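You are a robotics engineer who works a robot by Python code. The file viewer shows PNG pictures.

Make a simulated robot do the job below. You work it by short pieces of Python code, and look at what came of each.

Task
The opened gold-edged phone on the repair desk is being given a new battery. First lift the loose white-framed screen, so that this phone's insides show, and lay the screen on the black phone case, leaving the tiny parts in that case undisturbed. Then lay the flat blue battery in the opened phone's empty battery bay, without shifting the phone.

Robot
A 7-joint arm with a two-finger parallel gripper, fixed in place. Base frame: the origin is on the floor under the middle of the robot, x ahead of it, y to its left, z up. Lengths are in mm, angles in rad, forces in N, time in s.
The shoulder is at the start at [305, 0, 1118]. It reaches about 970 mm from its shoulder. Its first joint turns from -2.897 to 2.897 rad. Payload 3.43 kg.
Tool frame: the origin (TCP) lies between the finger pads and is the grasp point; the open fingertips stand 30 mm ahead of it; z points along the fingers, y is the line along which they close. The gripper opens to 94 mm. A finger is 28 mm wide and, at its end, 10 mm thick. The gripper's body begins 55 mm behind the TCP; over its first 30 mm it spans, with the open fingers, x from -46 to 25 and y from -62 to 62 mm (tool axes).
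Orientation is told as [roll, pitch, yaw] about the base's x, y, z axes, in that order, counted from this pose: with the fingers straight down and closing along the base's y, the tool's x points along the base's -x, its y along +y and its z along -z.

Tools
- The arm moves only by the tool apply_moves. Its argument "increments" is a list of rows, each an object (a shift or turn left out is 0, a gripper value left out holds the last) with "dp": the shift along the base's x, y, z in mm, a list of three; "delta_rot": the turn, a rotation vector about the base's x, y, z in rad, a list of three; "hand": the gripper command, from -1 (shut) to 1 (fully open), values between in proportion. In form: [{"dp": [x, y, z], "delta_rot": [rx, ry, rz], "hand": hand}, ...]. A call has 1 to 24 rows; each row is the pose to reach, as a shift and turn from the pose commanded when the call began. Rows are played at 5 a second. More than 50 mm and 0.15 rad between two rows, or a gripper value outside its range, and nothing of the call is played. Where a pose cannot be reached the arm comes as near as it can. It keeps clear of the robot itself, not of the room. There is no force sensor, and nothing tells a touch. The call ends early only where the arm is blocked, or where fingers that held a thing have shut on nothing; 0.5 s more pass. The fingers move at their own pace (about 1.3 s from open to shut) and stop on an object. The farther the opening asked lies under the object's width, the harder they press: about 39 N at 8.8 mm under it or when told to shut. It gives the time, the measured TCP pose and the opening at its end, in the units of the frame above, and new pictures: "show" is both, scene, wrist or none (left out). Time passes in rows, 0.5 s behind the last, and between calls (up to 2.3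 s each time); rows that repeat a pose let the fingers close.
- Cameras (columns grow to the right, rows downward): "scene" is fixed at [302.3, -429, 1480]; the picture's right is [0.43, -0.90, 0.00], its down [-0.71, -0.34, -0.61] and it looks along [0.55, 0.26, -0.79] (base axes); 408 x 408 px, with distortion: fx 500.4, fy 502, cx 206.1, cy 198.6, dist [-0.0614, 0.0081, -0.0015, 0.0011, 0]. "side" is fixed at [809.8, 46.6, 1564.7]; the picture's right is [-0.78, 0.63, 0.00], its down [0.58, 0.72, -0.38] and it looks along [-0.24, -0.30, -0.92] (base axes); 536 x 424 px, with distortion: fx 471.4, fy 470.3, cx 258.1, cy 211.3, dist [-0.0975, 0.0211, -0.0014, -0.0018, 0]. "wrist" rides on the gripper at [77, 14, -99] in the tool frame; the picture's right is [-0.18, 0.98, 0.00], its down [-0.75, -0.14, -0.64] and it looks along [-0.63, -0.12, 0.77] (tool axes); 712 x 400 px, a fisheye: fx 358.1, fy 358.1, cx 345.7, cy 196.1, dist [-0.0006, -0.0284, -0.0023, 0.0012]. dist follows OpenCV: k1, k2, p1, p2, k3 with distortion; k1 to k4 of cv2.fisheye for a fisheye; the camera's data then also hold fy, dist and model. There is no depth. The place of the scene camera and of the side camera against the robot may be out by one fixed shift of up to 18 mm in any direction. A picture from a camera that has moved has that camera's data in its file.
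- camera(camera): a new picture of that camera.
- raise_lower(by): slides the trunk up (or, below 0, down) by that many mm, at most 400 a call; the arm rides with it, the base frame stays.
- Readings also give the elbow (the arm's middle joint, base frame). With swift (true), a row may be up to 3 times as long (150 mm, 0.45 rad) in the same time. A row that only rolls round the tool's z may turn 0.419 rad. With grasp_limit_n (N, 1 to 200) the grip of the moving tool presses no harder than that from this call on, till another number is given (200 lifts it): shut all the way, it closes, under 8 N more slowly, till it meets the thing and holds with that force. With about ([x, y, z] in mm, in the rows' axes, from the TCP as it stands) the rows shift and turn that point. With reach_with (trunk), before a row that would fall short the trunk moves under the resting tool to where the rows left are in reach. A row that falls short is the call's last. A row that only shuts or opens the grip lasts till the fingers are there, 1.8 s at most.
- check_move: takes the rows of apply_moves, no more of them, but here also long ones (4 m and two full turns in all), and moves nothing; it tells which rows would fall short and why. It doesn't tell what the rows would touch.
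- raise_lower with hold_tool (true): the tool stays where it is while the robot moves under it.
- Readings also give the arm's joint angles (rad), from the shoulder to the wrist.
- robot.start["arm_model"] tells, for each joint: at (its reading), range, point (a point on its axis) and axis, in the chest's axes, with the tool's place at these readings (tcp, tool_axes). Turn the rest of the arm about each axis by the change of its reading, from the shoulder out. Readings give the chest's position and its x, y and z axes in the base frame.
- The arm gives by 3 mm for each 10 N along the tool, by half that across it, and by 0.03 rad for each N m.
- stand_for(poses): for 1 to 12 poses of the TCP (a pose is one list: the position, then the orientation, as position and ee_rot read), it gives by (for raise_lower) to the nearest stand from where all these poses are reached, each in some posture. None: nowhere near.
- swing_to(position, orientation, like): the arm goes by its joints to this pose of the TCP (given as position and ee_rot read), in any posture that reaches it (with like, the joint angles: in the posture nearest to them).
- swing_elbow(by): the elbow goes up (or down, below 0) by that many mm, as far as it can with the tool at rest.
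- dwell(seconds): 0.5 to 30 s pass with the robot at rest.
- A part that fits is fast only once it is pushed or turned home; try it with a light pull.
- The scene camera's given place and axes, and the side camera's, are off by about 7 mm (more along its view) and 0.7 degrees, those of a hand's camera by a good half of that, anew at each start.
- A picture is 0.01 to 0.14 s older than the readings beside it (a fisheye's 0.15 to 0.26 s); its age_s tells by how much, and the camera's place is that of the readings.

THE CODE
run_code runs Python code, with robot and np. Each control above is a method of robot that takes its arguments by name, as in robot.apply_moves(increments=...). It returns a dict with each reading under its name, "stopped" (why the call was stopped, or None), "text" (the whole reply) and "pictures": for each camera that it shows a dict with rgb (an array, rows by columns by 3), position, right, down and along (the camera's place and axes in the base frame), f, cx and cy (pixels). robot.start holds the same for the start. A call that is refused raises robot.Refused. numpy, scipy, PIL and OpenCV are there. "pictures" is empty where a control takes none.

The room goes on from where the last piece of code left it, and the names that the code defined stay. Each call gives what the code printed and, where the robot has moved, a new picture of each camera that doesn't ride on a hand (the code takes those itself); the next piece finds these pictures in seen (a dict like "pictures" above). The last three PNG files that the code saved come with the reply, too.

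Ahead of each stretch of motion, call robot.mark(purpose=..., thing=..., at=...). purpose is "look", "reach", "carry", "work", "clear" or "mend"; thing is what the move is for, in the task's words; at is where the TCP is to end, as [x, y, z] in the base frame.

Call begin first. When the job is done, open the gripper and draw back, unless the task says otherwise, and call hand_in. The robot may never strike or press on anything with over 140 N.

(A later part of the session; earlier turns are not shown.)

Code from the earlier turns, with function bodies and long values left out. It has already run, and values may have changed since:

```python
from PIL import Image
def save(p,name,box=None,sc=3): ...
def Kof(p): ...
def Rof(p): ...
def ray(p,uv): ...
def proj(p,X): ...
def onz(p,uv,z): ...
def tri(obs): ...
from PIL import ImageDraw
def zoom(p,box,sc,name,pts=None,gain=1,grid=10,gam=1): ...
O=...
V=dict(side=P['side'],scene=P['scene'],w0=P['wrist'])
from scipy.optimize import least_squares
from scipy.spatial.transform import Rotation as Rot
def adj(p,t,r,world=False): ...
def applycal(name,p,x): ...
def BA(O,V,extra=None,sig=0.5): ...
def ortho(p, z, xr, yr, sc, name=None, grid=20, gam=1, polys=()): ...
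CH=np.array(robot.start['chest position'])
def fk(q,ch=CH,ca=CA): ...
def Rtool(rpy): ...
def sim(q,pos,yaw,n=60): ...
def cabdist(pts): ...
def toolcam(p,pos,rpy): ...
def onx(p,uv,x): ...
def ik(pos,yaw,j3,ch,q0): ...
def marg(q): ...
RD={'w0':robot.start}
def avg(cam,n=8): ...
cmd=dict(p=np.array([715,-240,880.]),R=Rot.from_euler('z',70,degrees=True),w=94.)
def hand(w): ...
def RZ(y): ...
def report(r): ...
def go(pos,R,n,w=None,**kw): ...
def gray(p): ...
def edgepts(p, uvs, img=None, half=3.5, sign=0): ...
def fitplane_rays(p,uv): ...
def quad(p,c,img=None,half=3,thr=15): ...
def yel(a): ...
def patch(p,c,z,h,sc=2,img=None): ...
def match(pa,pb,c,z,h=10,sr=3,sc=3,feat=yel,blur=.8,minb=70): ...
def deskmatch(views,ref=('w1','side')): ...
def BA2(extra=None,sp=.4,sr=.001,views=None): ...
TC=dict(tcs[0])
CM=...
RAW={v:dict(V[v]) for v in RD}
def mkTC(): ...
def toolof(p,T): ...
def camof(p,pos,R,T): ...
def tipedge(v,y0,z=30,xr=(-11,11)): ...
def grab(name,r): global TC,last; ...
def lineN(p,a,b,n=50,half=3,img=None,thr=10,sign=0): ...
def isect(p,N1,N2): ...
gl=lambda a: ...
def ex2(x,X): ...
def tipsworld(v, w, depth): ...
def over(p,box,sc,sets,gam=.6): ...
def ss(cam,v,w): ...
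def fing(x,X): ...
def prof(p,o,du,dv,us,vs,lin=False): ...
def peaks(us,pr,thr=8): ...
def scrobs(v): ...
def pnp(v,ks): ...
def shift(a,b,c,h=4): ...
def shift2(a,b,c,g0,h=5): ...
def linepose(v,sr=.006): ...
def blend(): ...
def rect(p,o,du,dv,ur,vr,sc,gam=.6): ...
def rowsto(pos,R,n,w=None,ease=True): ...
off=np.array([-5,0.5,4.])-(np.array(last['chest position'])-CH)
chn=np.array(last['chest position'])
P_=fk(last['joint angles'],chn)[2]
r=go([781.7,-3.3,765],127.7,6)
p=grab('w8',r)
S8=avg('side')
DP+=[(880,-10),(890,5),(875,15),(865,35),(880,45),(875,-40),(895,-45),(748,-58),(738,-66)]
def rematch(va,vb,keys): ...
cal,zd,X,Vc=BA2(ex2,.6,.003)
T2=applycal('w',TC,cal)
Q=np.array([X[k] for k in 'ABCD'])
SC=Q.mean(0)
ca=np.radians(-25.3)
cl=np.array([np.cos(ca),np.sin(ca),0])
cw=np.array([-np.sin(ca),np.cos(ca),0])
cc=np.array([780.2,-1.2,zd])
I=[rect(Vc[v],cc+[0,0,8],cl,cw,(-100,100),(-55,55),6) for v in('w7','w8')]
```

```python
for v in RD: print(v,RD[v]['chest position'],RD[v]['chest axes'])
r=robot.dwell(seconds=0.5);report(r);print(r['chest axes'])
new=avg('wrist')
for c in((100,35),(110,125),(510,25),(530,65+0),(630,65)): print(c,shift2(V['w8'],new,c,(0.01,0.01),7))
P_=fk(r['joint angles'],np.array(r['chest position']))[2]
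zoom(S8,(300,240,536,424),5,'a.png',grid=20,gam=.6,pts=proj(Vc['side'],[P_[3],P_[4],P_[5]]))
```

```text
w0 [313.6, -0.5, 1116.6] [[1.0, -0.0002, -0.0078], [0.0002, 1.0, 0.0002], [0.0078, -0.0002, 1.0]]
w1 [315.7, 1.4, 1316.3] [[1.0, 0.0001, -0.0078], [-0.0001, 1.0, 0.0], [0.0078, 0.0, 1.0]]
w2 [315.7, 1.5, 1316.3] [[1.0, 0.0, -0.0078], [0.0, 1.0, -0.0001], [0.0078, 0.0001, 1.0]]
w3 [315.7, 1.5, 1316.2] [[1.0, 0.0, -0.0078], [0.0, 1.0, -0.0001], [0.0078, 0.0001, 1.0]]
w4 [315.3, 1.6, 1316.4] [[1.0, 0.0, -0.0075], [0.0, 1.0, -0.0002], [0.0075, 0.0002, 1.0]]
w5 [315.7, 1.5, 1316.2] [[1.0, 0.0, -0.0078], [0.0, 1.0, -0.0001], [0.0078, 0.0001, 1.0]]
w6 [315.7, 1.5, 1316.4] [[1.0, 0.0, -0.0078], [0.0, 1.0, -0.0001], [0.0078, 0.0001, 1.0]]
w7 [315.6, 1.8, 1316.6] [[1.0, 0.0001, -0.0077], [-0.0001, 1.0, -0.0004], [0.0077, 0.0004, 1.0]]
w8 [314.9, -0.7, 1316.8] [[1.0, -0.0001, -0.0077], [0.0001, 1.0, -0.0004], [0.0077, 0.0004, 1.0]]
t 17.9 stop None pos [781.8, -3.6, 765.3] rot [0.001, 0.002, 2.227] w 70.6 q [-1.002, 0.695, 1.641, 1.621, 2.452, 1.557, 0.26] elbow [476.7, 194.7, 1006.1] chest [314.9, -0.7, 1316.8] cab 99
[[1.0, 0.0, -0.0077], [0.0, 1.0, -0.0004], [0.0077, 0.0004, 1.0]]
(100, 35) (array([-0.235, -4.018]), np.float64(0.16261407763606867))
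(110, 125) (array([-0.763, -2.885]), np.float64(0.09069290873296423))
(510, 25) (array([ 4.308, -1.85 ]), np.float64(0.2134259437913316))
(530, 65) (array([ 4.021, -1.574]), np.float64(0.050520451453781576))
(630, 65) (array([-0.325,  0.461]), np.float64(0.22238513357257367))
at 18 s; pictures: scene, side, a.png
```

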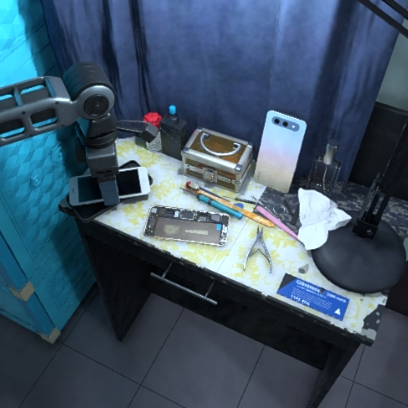

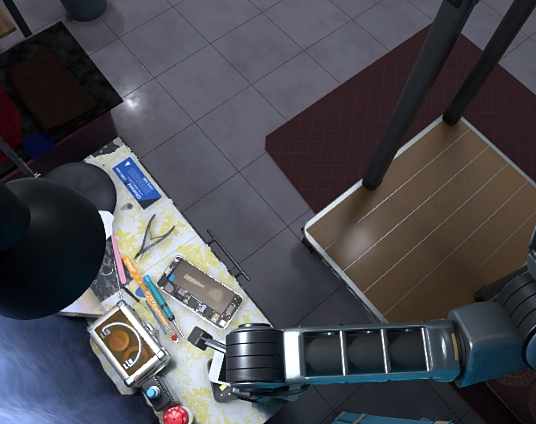

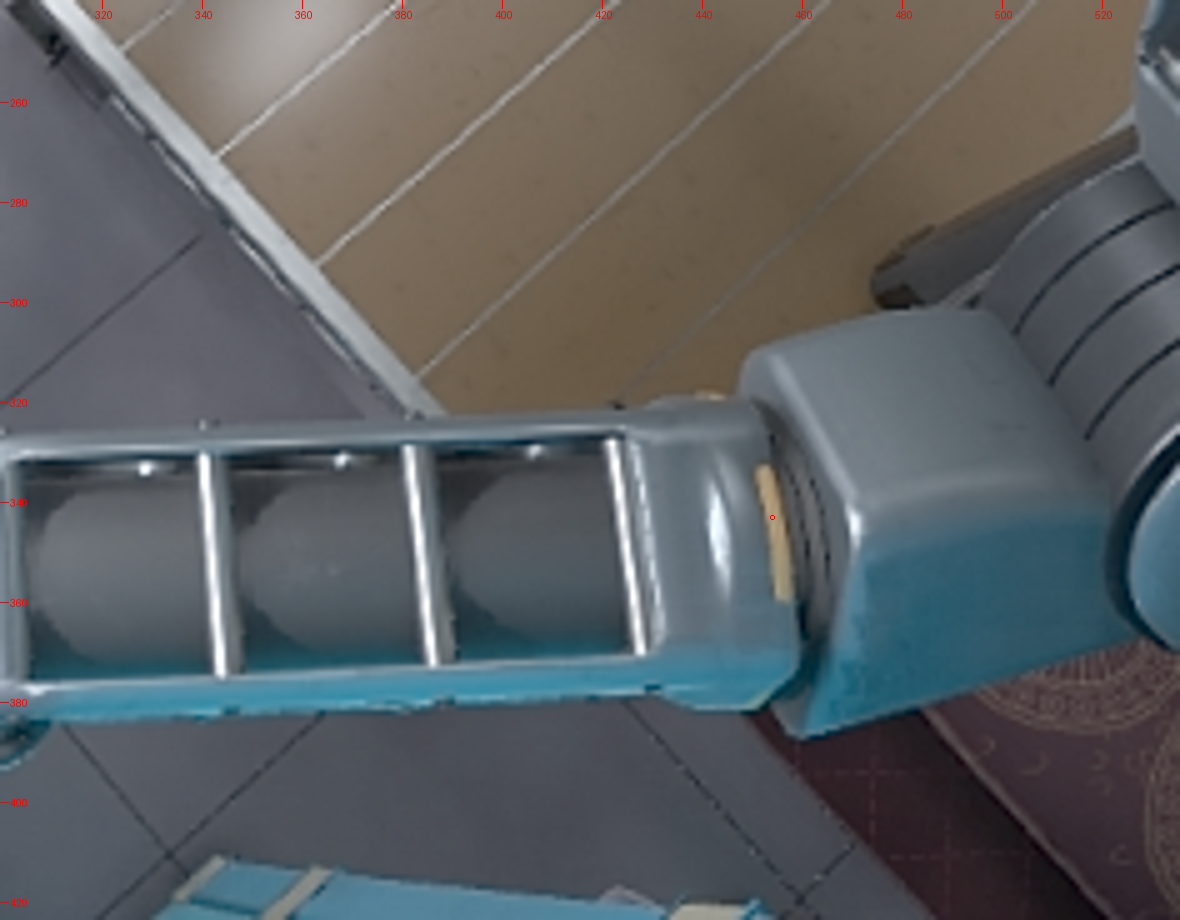

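```python
RAW['w8']=new;RD['w8']=r;blend();Vc['w8']=applycal('w8',V['w8'],cal)
for v in('w4','w5','w6'): V.pop(v,None)
for k in O: O[k].pop('w8',None)
deskmatch(['w8'],ref=('w7',));rematch('w7','w8',[k for k in O if k[0]=='d'])
cal,zd,X,Vc=BA2(ex2,.6,.003);T2=applycal('w',TC,cal)
a,Ra=toolof(Vc['w8'],T2);print(a,((Ra*cmd['R'].inv()).as_rotvec()*1e3).round(1));gap=a[2]-30-zd-8.3;print('gap to rim',gap)
zt=max(765-gap+.5,758.2);print(zt)
r=go([781.4,-3.3,zt],127.7,4);print(r['chest axes'])
```

```text
cost 87.0 n 280 wcal [4.21 0.88 8.12] [-4.2  1.7 -0.1] zd 720.04 0.58
  w0 [-0.4  -0.02 -0.3 ] [ 1.   0.3 -0.8]
  w1 [ 1.52 -0.25 -0.08] [ 0.5  1.  -3.3]
  w2 [ 0.03 -0.03  0.68] [-3.3 -2.4  2.1]
  w3 [-0.6  -0.23  0.58] [-0.2 -3.5  6.3]
  w7 [-0.13  1.03 -0.28] [ 1.   3.6 -0.7]
  w8 [ 0.05 -0.24 -0.52] [-1.2 -1.5 -2.9]
[782.055  -3.769 764.971] [-0.4 -2.4 -1.6]
gap to rim 6.627831078825192
758.8721689211748
t 18.9 stop None pos [781.2, -3.2, 760.4] rot [0.001, 0.002, 2.226] w 70.7 q [-1.0, 0.689, 1.646, 1.607, 2.456, 1.545, 0.264] elbow [476.8, 190.0, 1005.9] chest [314.8, -0.7, 1316.9] cab 101
[[1.0, 0.0, -0.0077], [0.0, 1.0, -0.0004], [0.0077, 0.0004, 1.0]]
at 19 s; pictures: scene, side
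```

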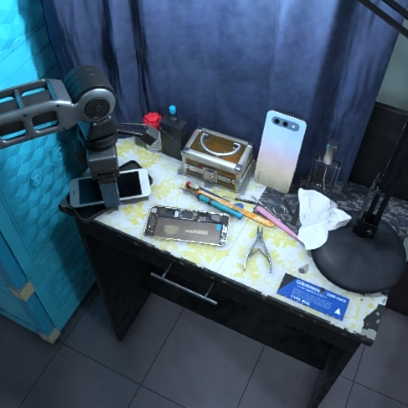

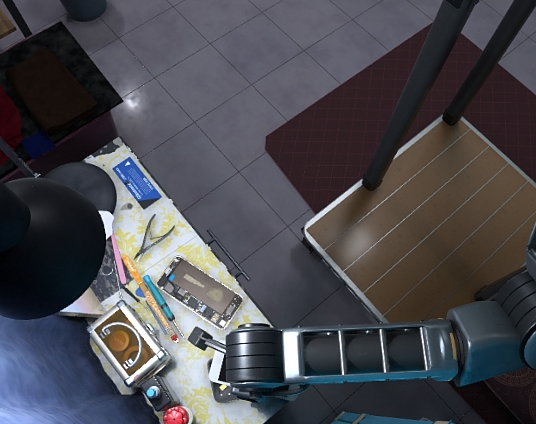

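```python
r=robot.dwell(seconds=0.5);report(r);print(r['chest axes'])
p=grab('w9',r);zoom(p,(0,0,712,400),2,'a.png',grid=20,gam=.7)
for c in((301,251),(422,237),(216,20)): print(shift2(RAW['w8'],RAW['w9'],c,(0.01,0.01)))
def relpose(v,ref,keys,z=None):
    obs=[]
    for k in keys:
        if ref in O[k] and k in X:
            m=match(Vc[ref],Vc[v],X[k],zd)
            if m is not None and m[1]>.93: obs.append((X[k],proj(Vc[v],m[0])))
    q0=camof(V[v],CM[v][0],CM[v][1],T2)
    f=lambda x:np.r_[((proj(adj(q0,x[:3],x[3:],True),[o[0] for o in obs])-[o[1] for o in obs])/.2).ravel(),x[:3]/2,x[3:]/.004]
    s=least_squares(f,np.zeros(6),x_scale='jac',loss='soft_l1');q=adj(q0,s.x[:3],s.x[3:],True);a,Ra=toolof(q,T2)
    print(v,len(obs),round(s.cost,1),a.round(2),(a-CM[v][0]).round(2),((Ra*CM[v][1].inv()).as_rotvec()*1e3).round(1),'tips over desk',round(a[2]-30-zd,2));return q
Vc['w9']=relpose('w9','w8',[k for k in O if k[0]=='d'])
```

```text
t 19.4 stop None pos [781.1, -2.8, 760.4] rot [-0.001, 0.002, 2.226] w 70.7 q [-1.0, 0.691, 1.646, 1.607, 2.457, 1.543, 0.265] elbow [476.8, 190.0, 1005.9] chest [314.8, -0.7, 1316.8] cab 100
[[1.0, 0.0, -0.0077], [0.0, 1.0, -0.0004], [0.0077, 0.0004, 1.0]]
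(array([-0.01 , -0.018]), np.float64(0.016871226033779763))
(array([-0.007, -0.003]), np.float64(0.014245019549547804))
(array([ 0.   , -0.004]), np.float64(0.0039557579174194935))
w9 6 0.4 [782.26  -3.99 759.26] [ 0.86 -0.69  0.39] [-0.2 -1.  -1.3] tips over desk 9.22
at 19 s; pictures: scene, side, a.png
```

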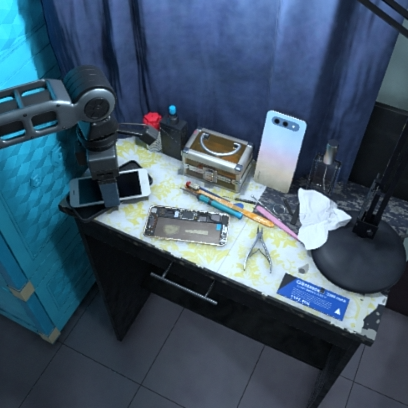

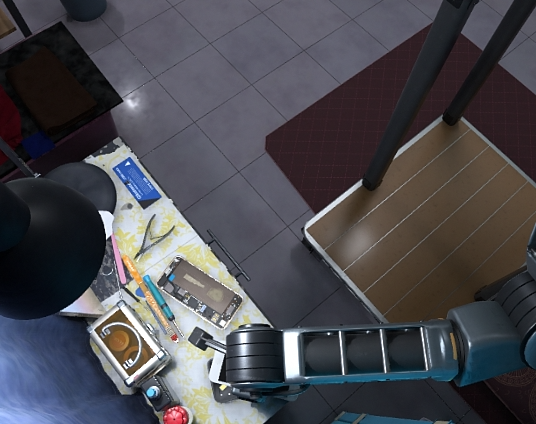

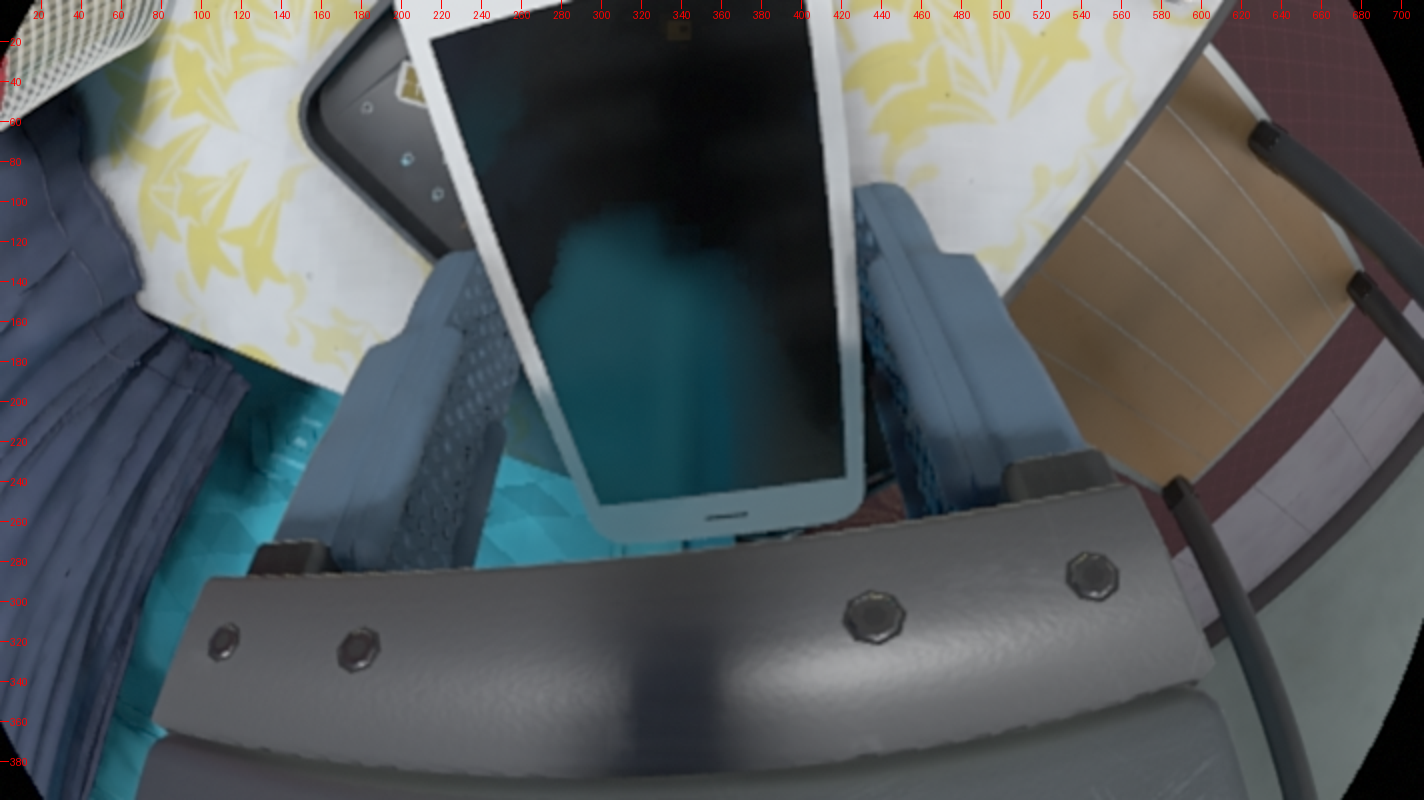

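```python
robot.mark(purpose='clear',thing='white-framed screen on the black phone case',at=[781,-6,790])
r=robot.apply_moves(increments=[dict(hand=hand(79))]);report(r);cmd['w']=79
p=grab('w10',r);zoom(p,(0,0,712,400),2,'a.png',grid=20,gam=.7)
for c in((301,251),(422,237),(216,20),(152,58),(183,53),(203,79),(218,96),(110,125)): print(c,shift2(RAW['w9'],RAW['w10'],c,(0.01,0.01)))
S9=avg('side');C9=avg('scene')
zoom(S9,(145,240,260,340),11,'b.png');zoom(C9,(130,190,240,260),12,'c.png')
```

```text
t 20.2 stop None pos [781.2, -2.7, 760.4] rot [-0.001, 0.0, 2.227] w 78.6 q [-0.998, 0.691, 1.646, 1.606, 2.457, 1.545, 0.264] elbow [474.8, 191.8, 1006.2] chest [314.7, -0.6, 1316.9] cab 100
(301, 251) (array([-0.018, -0.435]), np.float64(0.10801381007960592))
(422, 237) (array([-0.516, -1.517]), np.float64(0.06997616481281684))
(216, 20) (array([ 0.858, -0.734]), np.float64(0.07731749096642353))
(152, 58) (array([-0.278,  0.276]), np.float64(0.04853076951057768))
(183, 53) (array([-0.176, -0.267]), np.float64(0.2688182757316225))
(203, 79) (array([-0.2  , -0.668]), np.float64(0.4163789901289187))
(218, 96) (array([-0.107, -0.487]), np.float64(0.3895864513935647))
(110, 125) (array([ 0.128, -0.22 ]), np.float64(0.026706433799251184))
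at 20 s; pictures: scene, side, a.png, b.png, c.png
```

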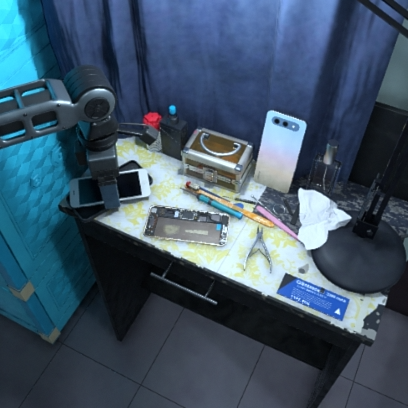

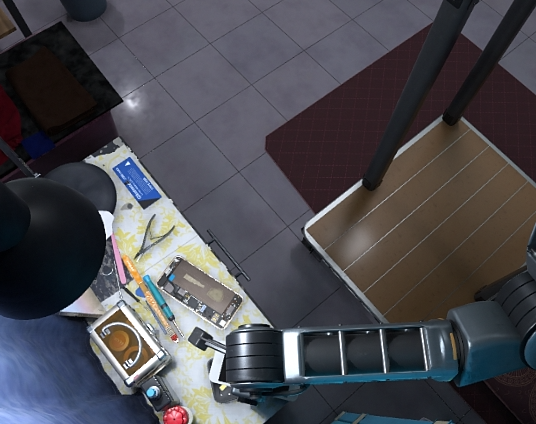

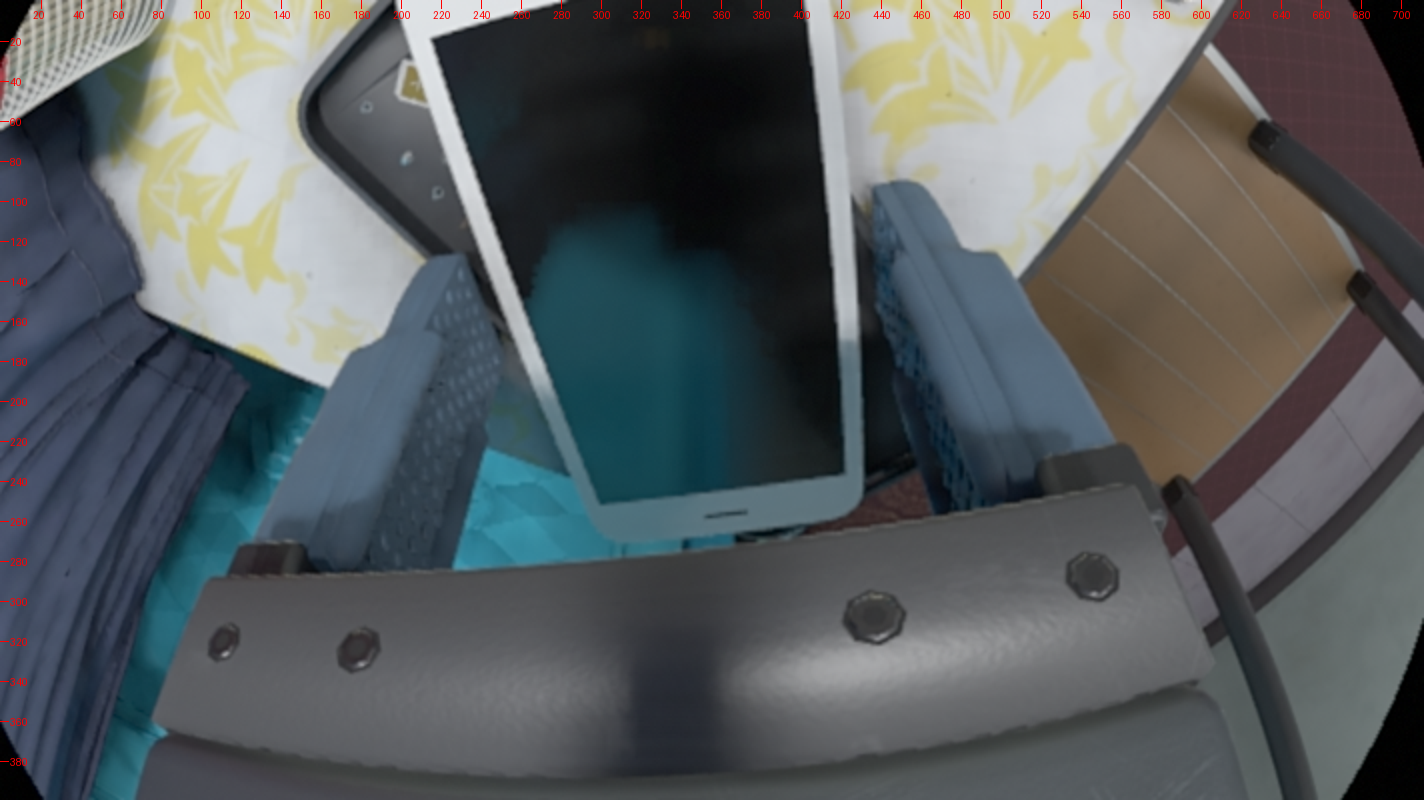

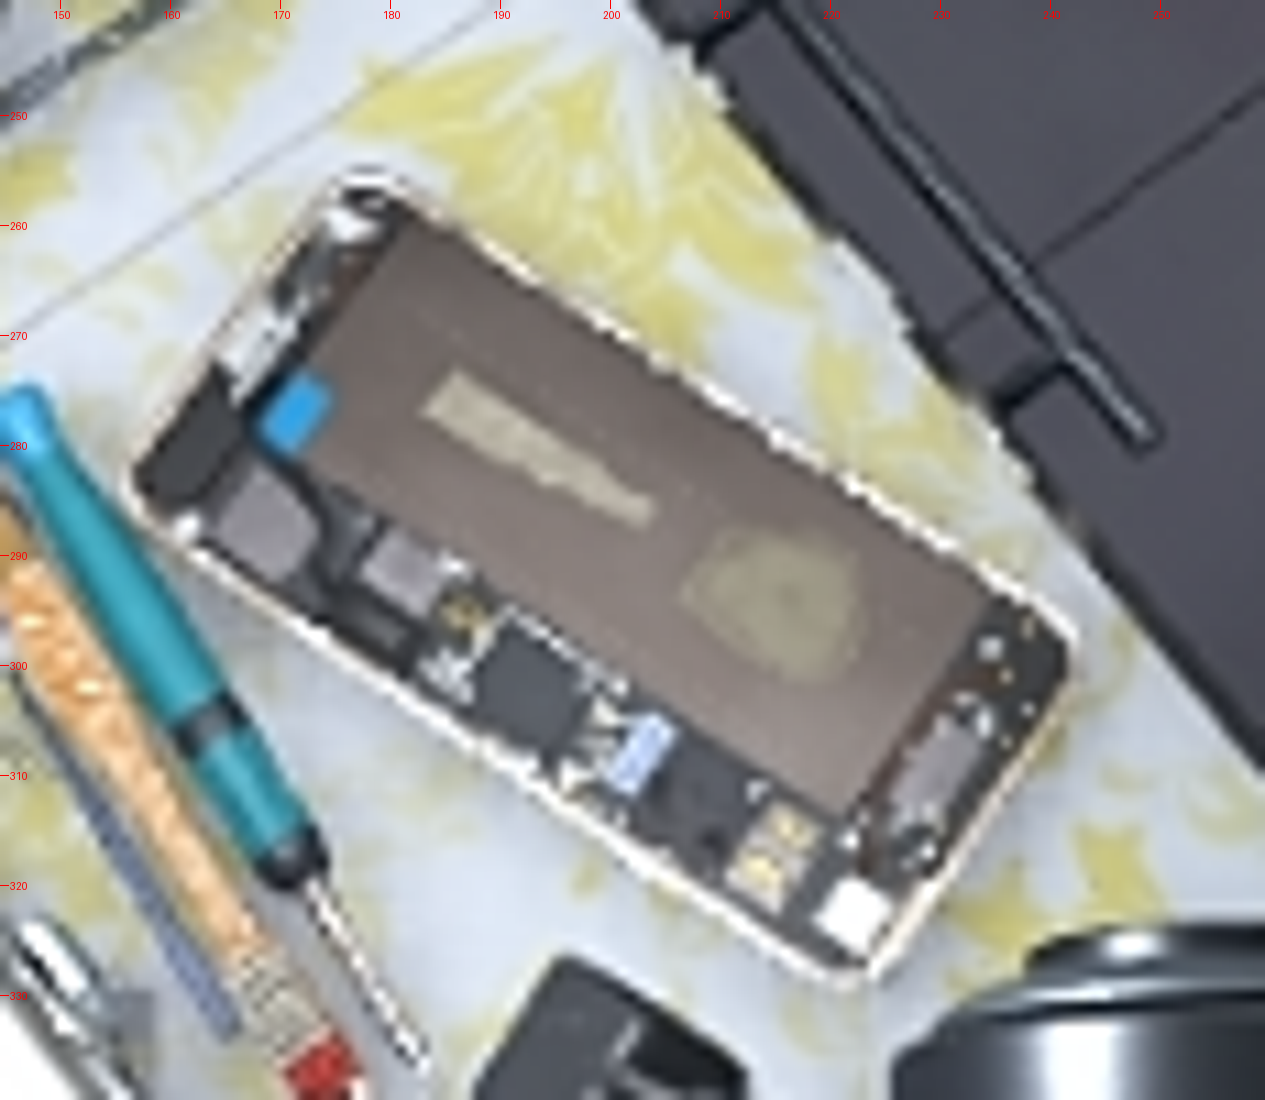

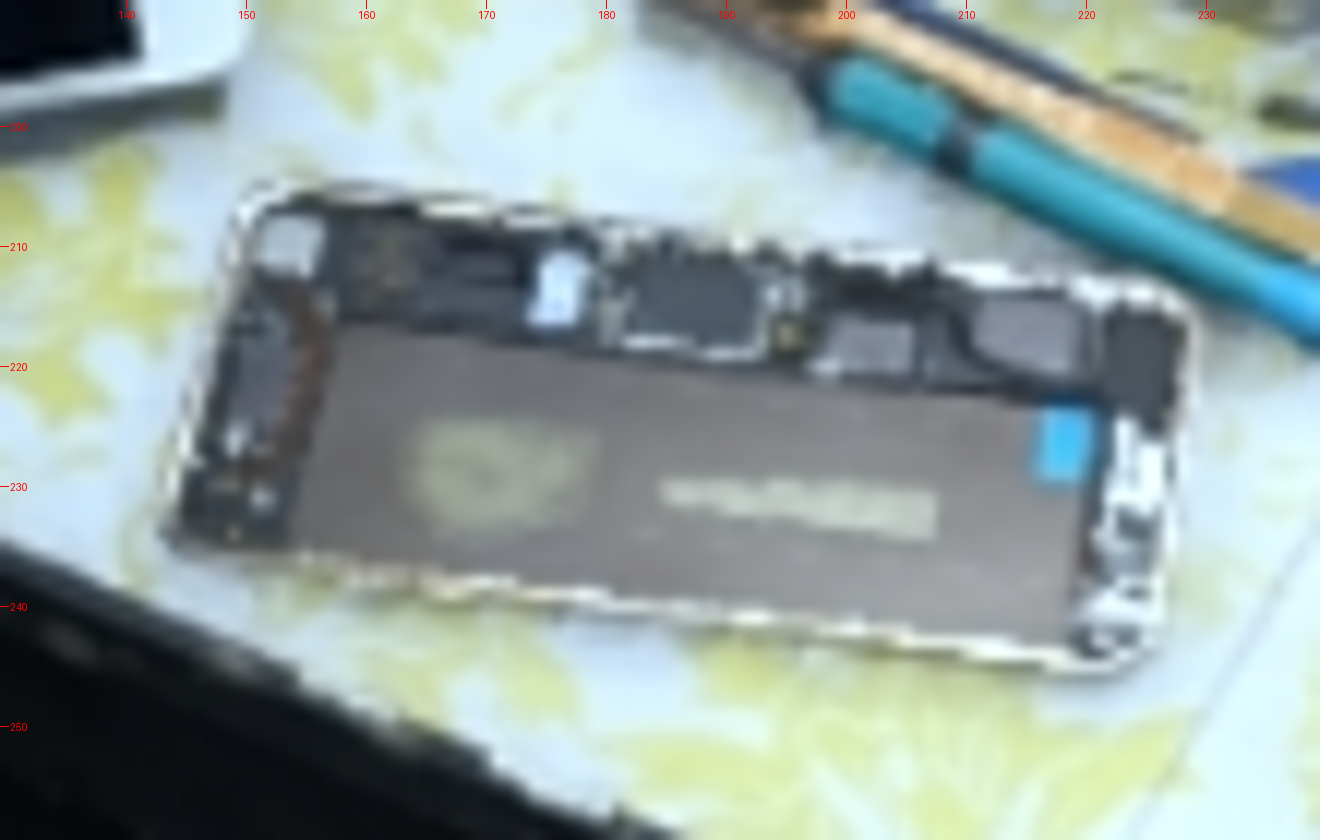

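```python
def path(ctrl,R,n,w=None,wfrom=0,rstart=0,rend=1,**kw):
    # Bezier curve from the commanded pose through control points
    from math import comb
    if not isinstance(R,Rot): R=RZ(R)
    Pc=np.array([cmd['p']]+[list(c) for c in ctrl],float);m=len(Pc)-1;rv=(R*cmd['R'].inv()).as_rotvec();rows=[]
    for k in range(1,n+1):
        t=k/n;t=t*t*(3-2*t);b=sum(comb(m,i)*t**i*(1-t)**(m-i)*Pc[i] for i in range(m+1))
        u=np.clip((t-rstart)/(rend-rstart),0,1);u=.5*u+.5*u*u*(3-2*u)
        row=dict(dp=[float(a) for a in b-Pc[0]],delta_rot=[float(a) for a in rv*u])
        if w is not None and k>wfrom: row['hand']=hand(w)
        rows.append(row)
    if kw.pop('dry',False):
        for row in rows: print(np.round(row['dp'],1),np.round(row['delta_rot'],3))
        return
    r=robot.apply_moves(increments=rows,**kw);cmd['p']=Pc[-1];cmd['R']=R
    if w is not None: cmd['w']=w
    report(r);return r
robot.mark(purpose='reach',thing='flat blue battery',at=[739,-433,751])
r=path([[781.4,-3.3,785],[781.4,-3.3,805],[765,-110,803],[760,-200,800]],104,12,rstart=.2)
r=robot.dwell(seconds=.5)
p=grab('w11',r);zoom(p,(0,0,712,400),2,'a.png',grid=20,gam=.7);zoom(p,(200,0,450,240),6,'b.png',gam=.8)
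S11=avg('side');C11=avg('scene');zoom(C11,(50,145,165,235),10,'c.png',gam=.7)
```

```text
t 23.4 stop None pos [760.4, -201.6, 801.0] rot [0.002, -0.001, 1.817] w 79.2 q [-0.524, 0.749, 1.569, 1.63, 2.398, 1.614, 0.239] elbow [561.4, 101.4, 1023.4] chest [314.4, 0.5, 1315.9] cab 144
at 24 s; pictures: scene, side, a.png, b.png, c.png
```

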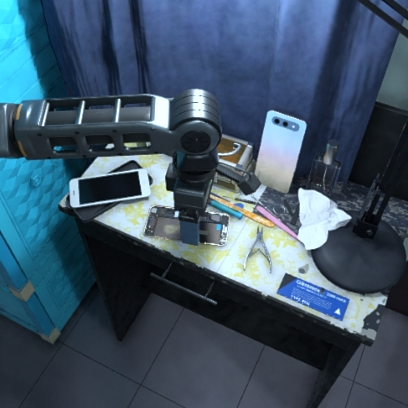

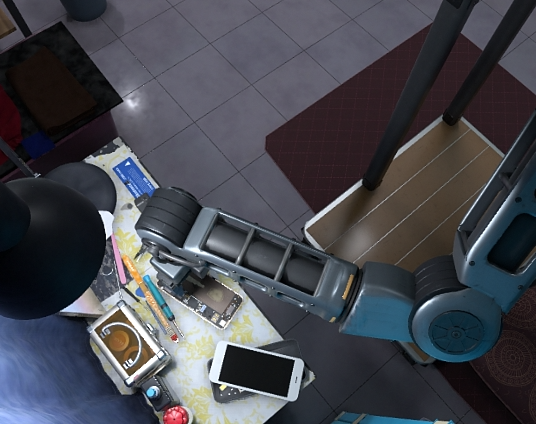

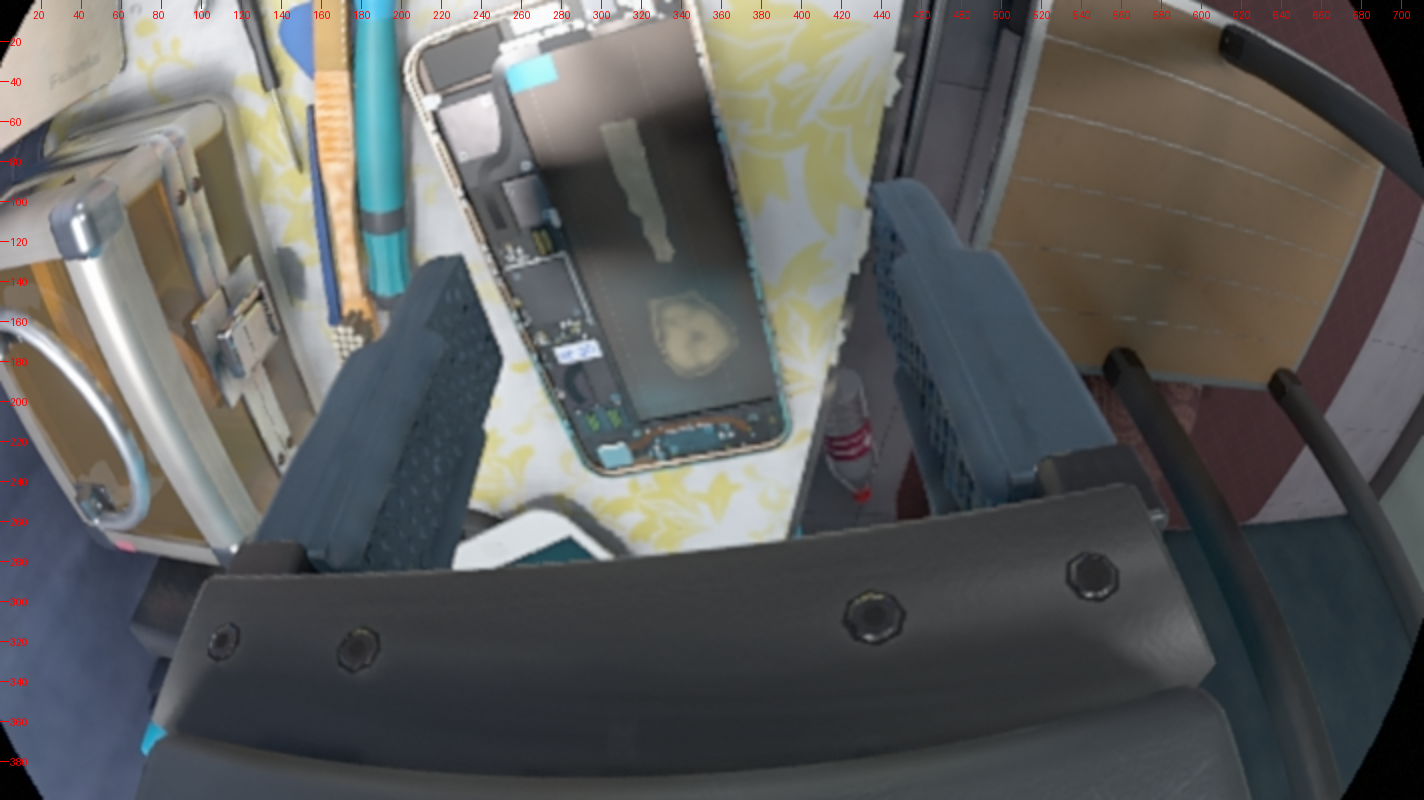

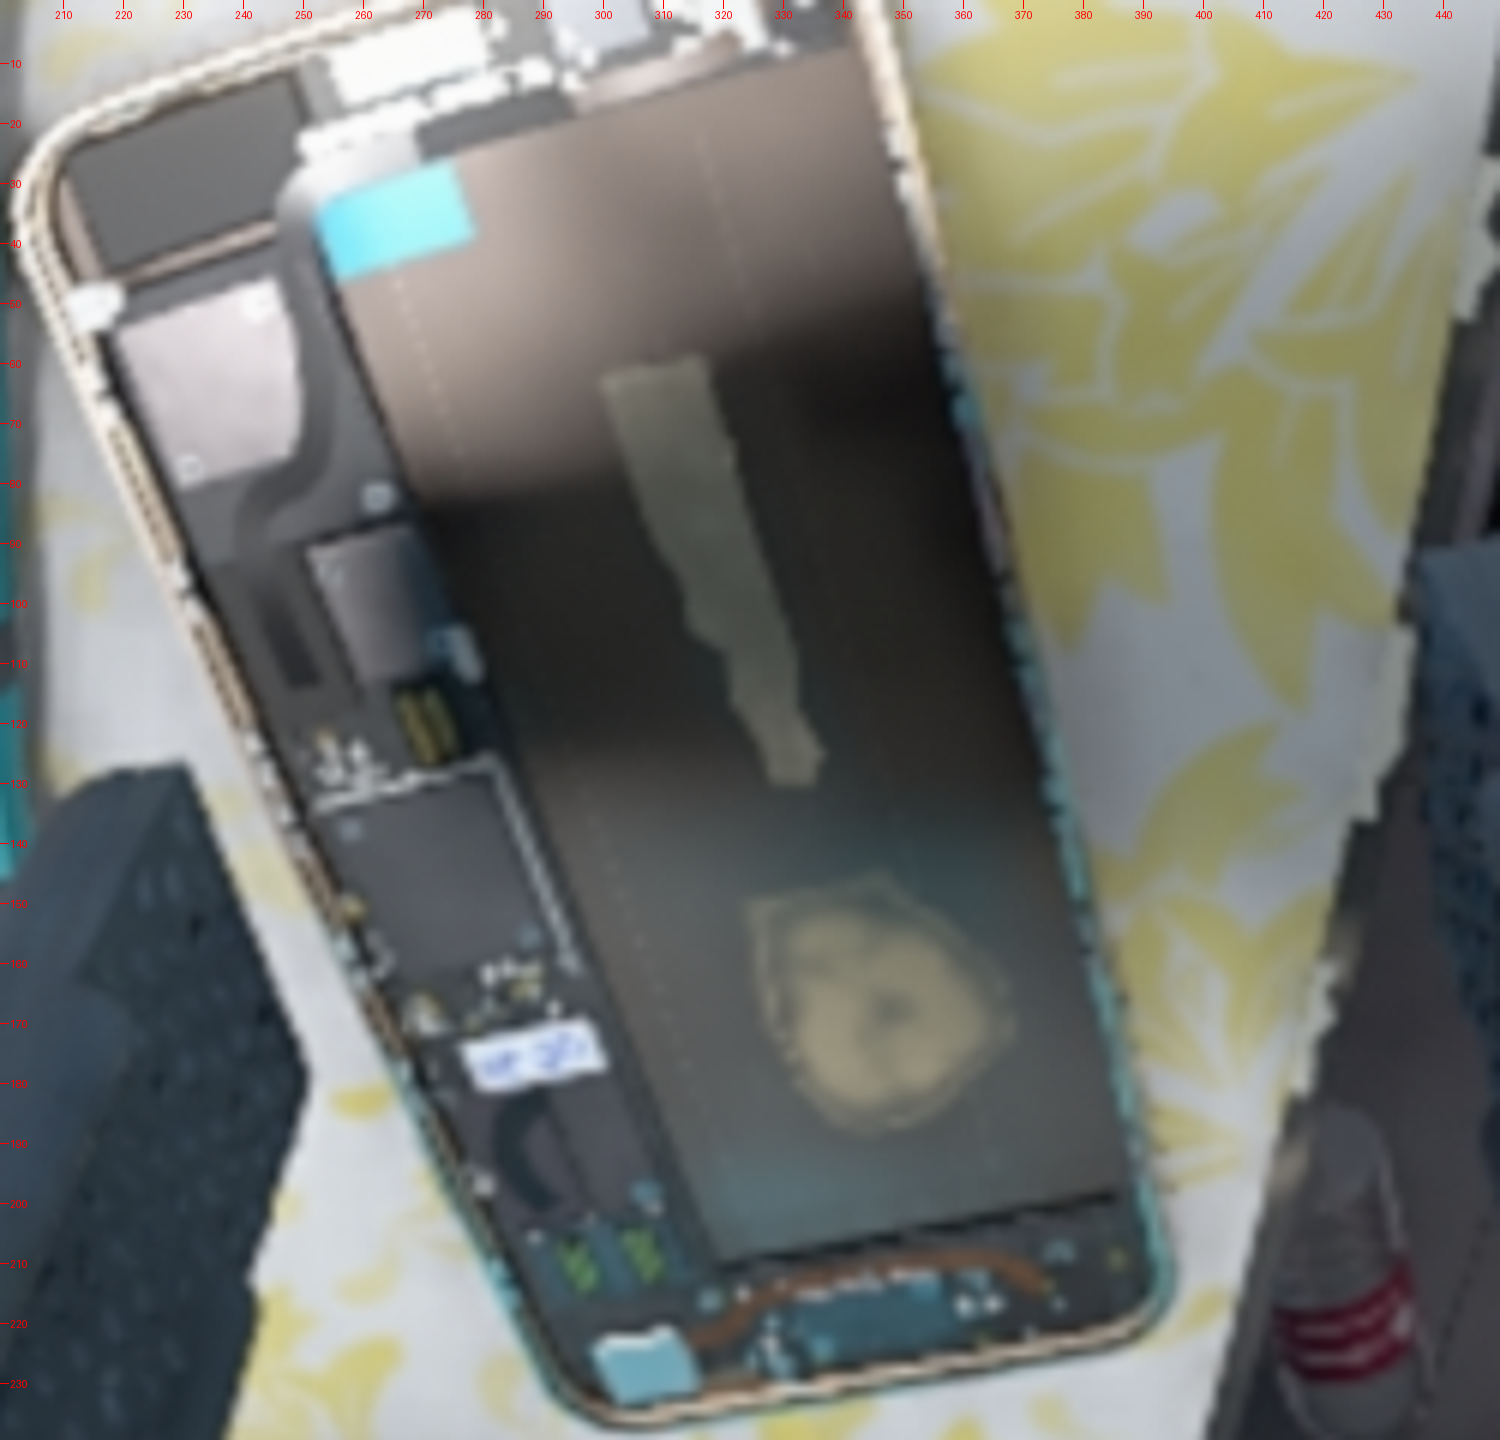

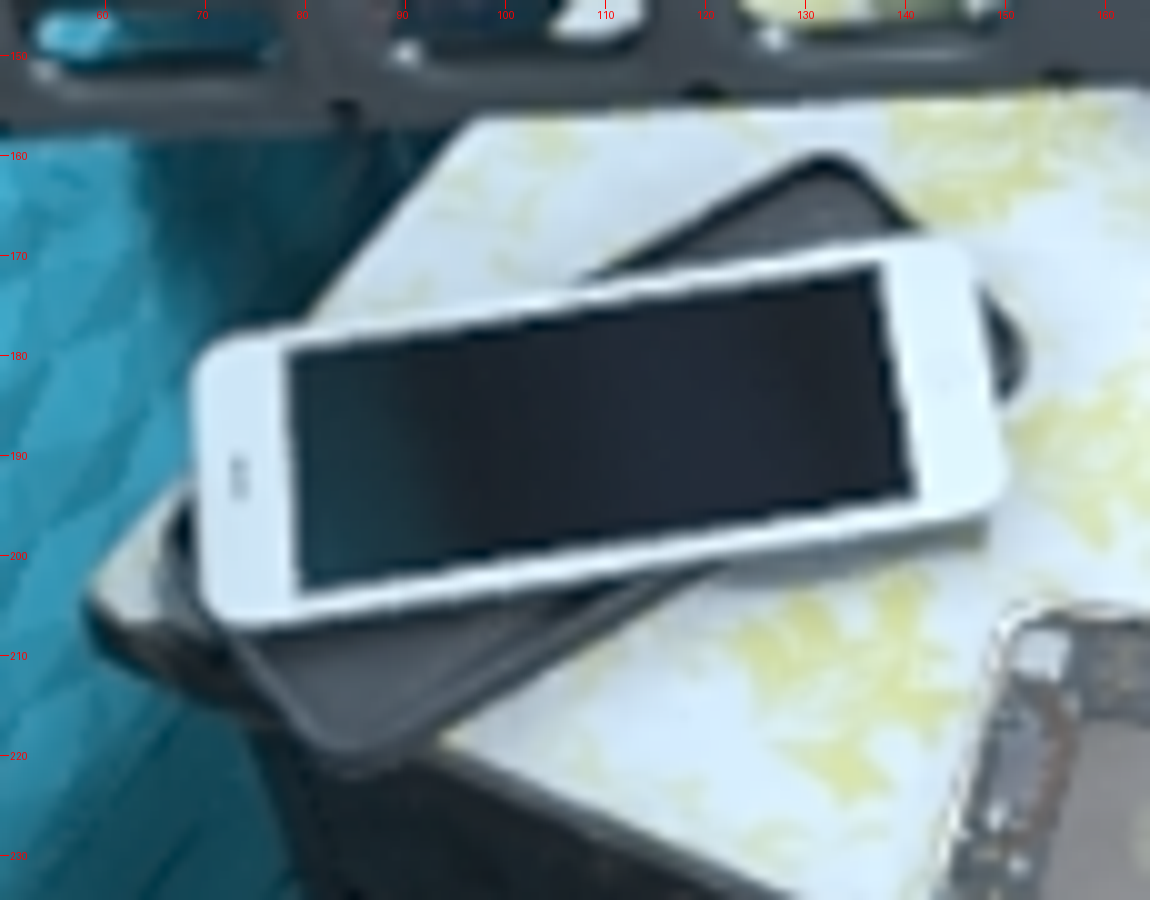

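```python
def dropv():
    for v in('w4','w5','w6','w9','w10'): V.pop(v,None)
dropv();V['side9']=S9;V['scene9']=C9
Vc['side9']=applycal('side9',S9,cal);Vc['scene9']=applycal('scene9',C9,cal)
DP+=[(728,-225),(728,-205),(724,-185),(730,-238),(722,-165),(775,-82),(800,-98),(812,-115)]
deskmatch(['side9','scene9','w11'],ref=('w11',))
print({k:list(o) for k,o in O.items() if 'w11' in o})
cal,zd,X,Vc=BA2(ex2,.6,.003);T2=applycal('w',TC,cal)
a,Ra=toolof(Vc['w11'],T2);print(a,((Ra*cmd['R'].inv()).as_rotvec()*1e3).round(1))
blu=lambda a:(np.asarray(a,float)[...,2]-np.asarray(a,float)[...,0])
for nm,uv,ft,h in(('blue',(265,36),blu,8),('glue',(308,66),yel,8),('blob',(345,168),yel,15),('label',(288,175),gl,7),('shield',(235,63),gl,10),('chip',(272,148),gl,12)):
    z=zd+2
    for it in range(2):
        c=onz(Vc['w11'],uv,z);obs=[(Vc['w11'],uv)]
        for v in('side9','scene9'):
            m=match(Vc['w11'],Vc[v],c,z,h=h,sr=3,sc=4,feat=ft,blur=1,minb=0)
            if m is not None: obs.append((Vc[v],proj(Vc[v],m[0])))
        t=tri(obs) if len(obs)>1 else (c,);z=t[0][2]
    print(nm,t)
cs=onz(Vc['w11'],[(252.5,33.5),(342,7),(386.5,197.7),(319.5,209.5)],zd+1);print(cs)
PC=cs.mean(0);pl=cs[0]+cs[1]-cs[2]-cs[3];pl/=np.linalg.norm(pl);pw=np.cross([0,0,1],pl);print(PC,np.degrees(np.arctan2(pl[1],pl[0])))
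def rectim(p,o,du,dv,ur,vr,sc,gam=.6,boxes=()):
    im=Image.fromarray(rect(p,o,du,dv,ur,vr,sc,gam));d=ImageDraw.Draw(im)
    for u in range(ur[0]//10*10+10,ur[1],10): d.line([(u-ur[0])*sc,0,(u-ur[0])*sc,8],fill=(255,0,0));d.text(((u-ur[0])*sc-6,9),str(u),fill=(255,0,0))
    for v in range(vr[0]//10*10+10,vr[1],10): d.line([0,(vr[1]-v)*sc,8,(vr[1]-v)*sc],fill=(255,0,0));d.text((10,(vr[1]-v)*sc-5),str(v),fill=(255,0,0))
    for u0,u1,v0,v1 in boxes: d.rectangle([(u0-ur[0])*sc,(vr[1]-v1)*sc,(u1-ur[0])*sc,(vr[1]-v0)*sc],outline=(0,255,0))
    return im
rectim(Vc['w11'],PC,pl,pw,(-85,85),(-35,55),9,boxes=[(-58,58,-21.4,21.4)]).save('a.png')
Image.fromarray(np.vstack([np.array(rectim(Vc[v],PC,pl,pw,(-85,85),(-35,55),6,boxes=[(-58,58,-21.4,21.4)])) for v in('side9','scene9')])).save('b.png')
```

```text
{'d0': ['w1', 'side', 'scene', 'w0', 'w2', 'w3', 'w8', 'scene9', 'w11'], 'd1': ['w1', 'side', 'scene', 'w0', 'w2', 'w8', 'scene9', 'w11'], 'd2': ['w1', 'side', 'scene', 'w0', 'w2', 'w3', 'w7', 'side9', 'scene9', 'w11'], 'd6': ['w1', 'side', 'scene', 'w2', 'scene9', 'w11'], 'd39': ['w11', 'scene9'], 'd40': ['w11', 'scene9'], 'd41': ['w11'], 'd42': ['w11', 'side9'], 'd43': ['w11', 'side9', 'scene9'], 'd44': ['w11'], 'd45': ['w11', 'side9']}
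cost 102.5 n 372 wcal [4.13 0.94 8.17] [-3.7  2.1 -0.2] zd 720.01 0.55
  w0 [-0.38 -0.01 -0.26] [ 0.6 -0.1 -0.8]
  w1 [ 1.55 -0.35 -0.07] [-0.   0.8 -3.3]
  w2 [ 0.07 -0.09  0.72] [-3.5 -2.6  2.1]
  w3 [-0.59 -0.3   0.62] [-0.4 -3.7  6.3]
  w7 [-0.08  1.02 -0.19] [ 1.3  3.6 -0.6]
  w8 [ 0.07 -0.23 -0.54] [-1.1 -1.8 -2.6]
  w11 [-0.14  0.19 -0.17] [ 1.2  1.2 -0.5]
[ 760.519 -200.374  799.847] [-0.   2.4  3. ]
blue (array([ 796.9, -228.3,  721.4]), [array([ 1.1, -0.4]), array([-0.1,  0.1]), array([-0. , -0.2])])
glue (array([ 776.061, -212.824,  722.009]),)
blob (array([ 753. , -151.9,  722.3]), [array([ 1.4, -0.3]), array([0.4, 0.3]), array([ 0.5, -0.3])])
label (array([ 787.4, -146. ,  724.3]), [array([-0.4,  0. ]), array([ 0.2, -0. ]), array([0.1, 0. ])])
shield (array([ 812.4, -215. ,  723.3]), [array([ 1.1, -0.8]), array([-0.1,  0.1]), array([-0.1, -0.2])])
chip (array([ 794.9, -164.8,  724.6]), [array([1.3, 0.1]), array([-0.3,  0.2]), array([ 0. , -0.1])])
[[ 803.783 -229.432  721.009]
 [ 761.103 -243.621  721.009]
 [ 726.175 -129.389  721.009]
 [ 768.159 -116.757  721.009]]
[ 764.805 -179.8    721.009] -72.72803709066098
at 24 s; pictures: a.png, b.png
```

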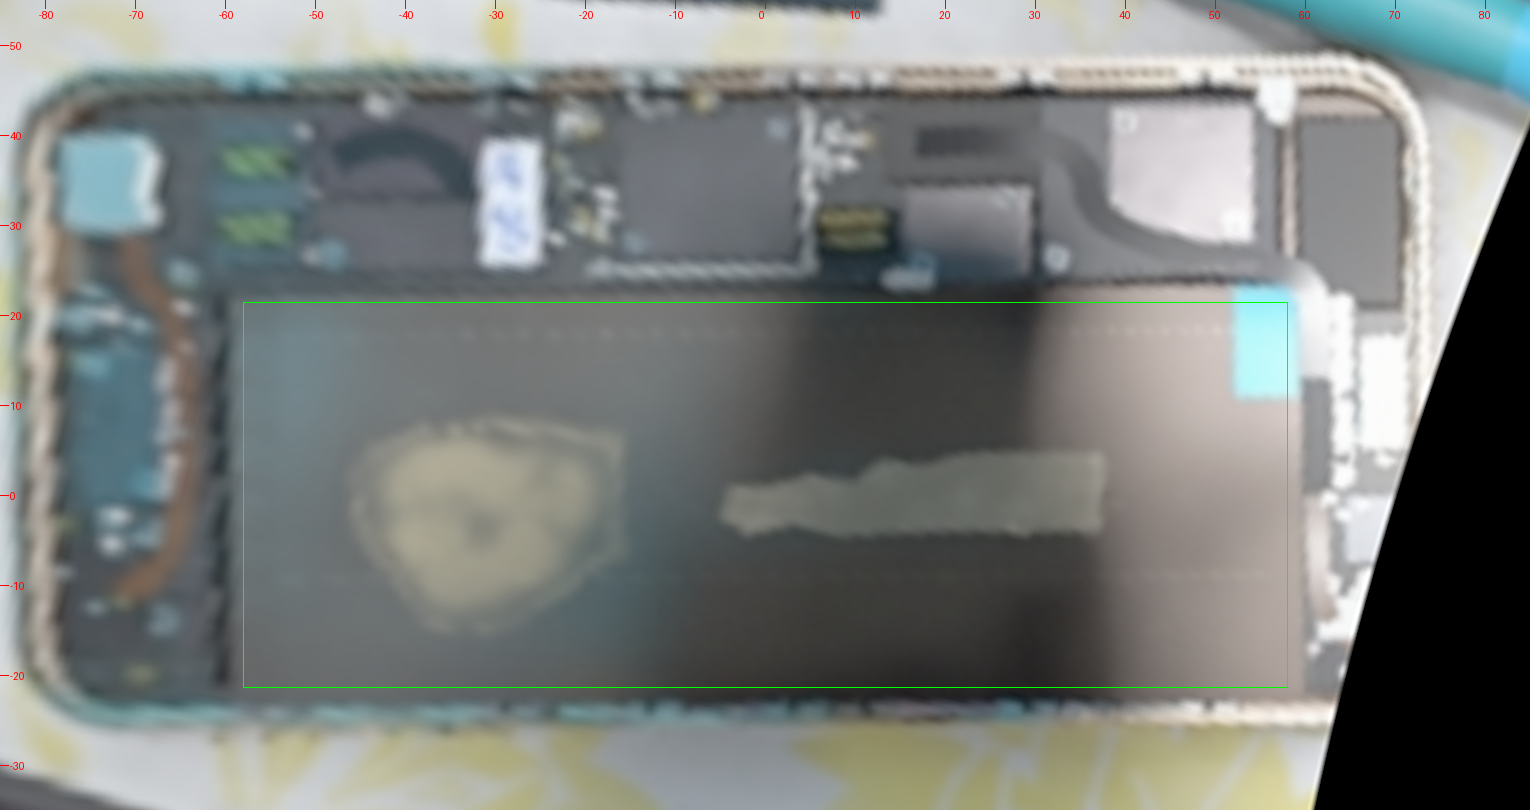

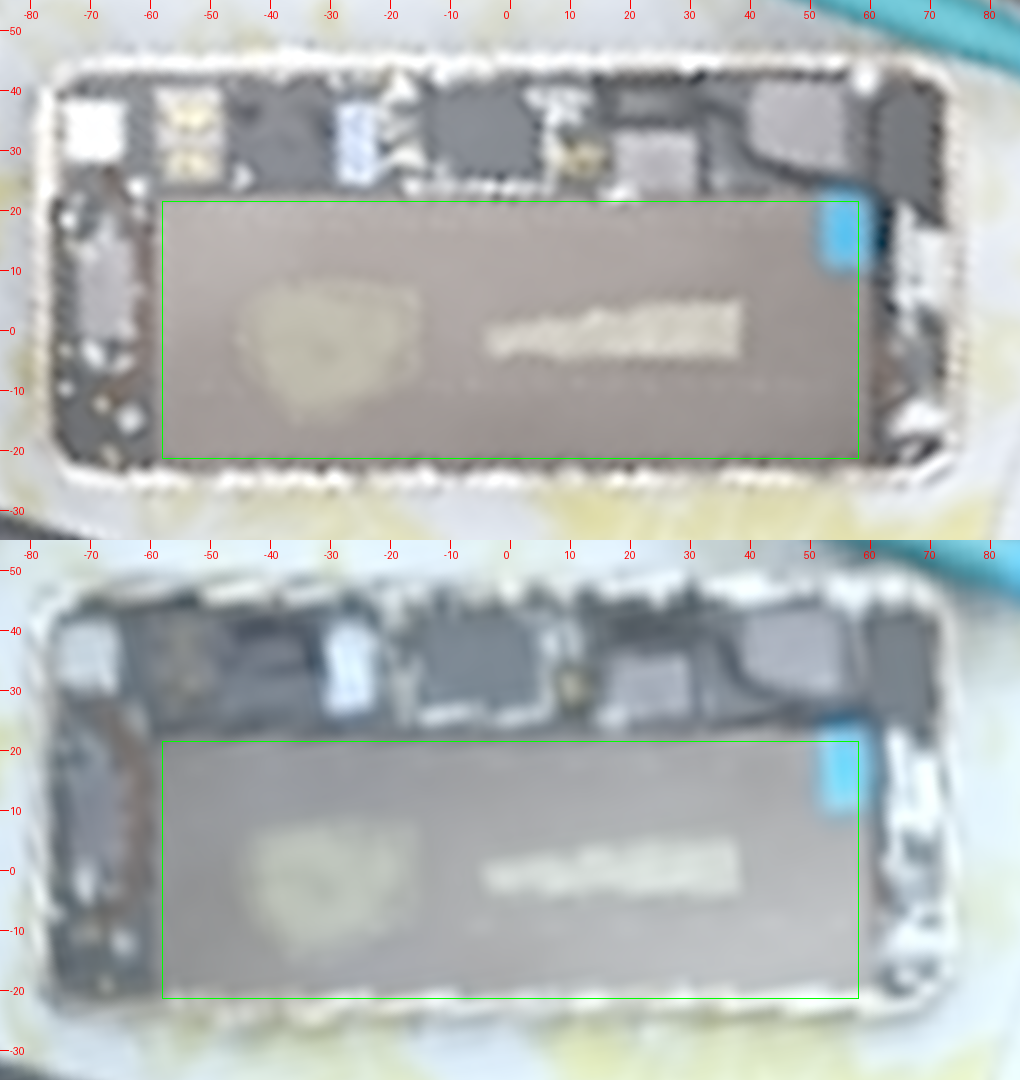

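```python
for k in('b1','b2','b3','b4'): print(k,X[k].round(1))
r=path([[748,-330,802],[739.5,-444,790]],90,9,w=52)
r=robot.dwell(seconds=.5)
p=grab('w12',r);dropv();zoom(p,(0,0,712,400),2,'a.png',grid=20,gam=.7);zoom(p,(220,0,470,240),6,'b.png',gam=.8)
```

```text
b1 [ 717.4 -488.6  721.5]
b2 [ 759.9 -488.4  722.9]
b3 [ 760.5 -373.2  721.8]
b4 [ 717.7 -373.   721.8]
t 26.3 stop None pos [738.9, -443.0, 789.3] rot [0.002, -0.004, 1.573] w 53.8 q [0.248, 0.901, 1.342, 1.072, 2.267, 1.429, 0.278] elbow [608.2, -117.0, 1074.0] chest [315.4, 0.5, 1316.7] cab 332
at 27 s; pictures: scene, side, a.png, b.png
```

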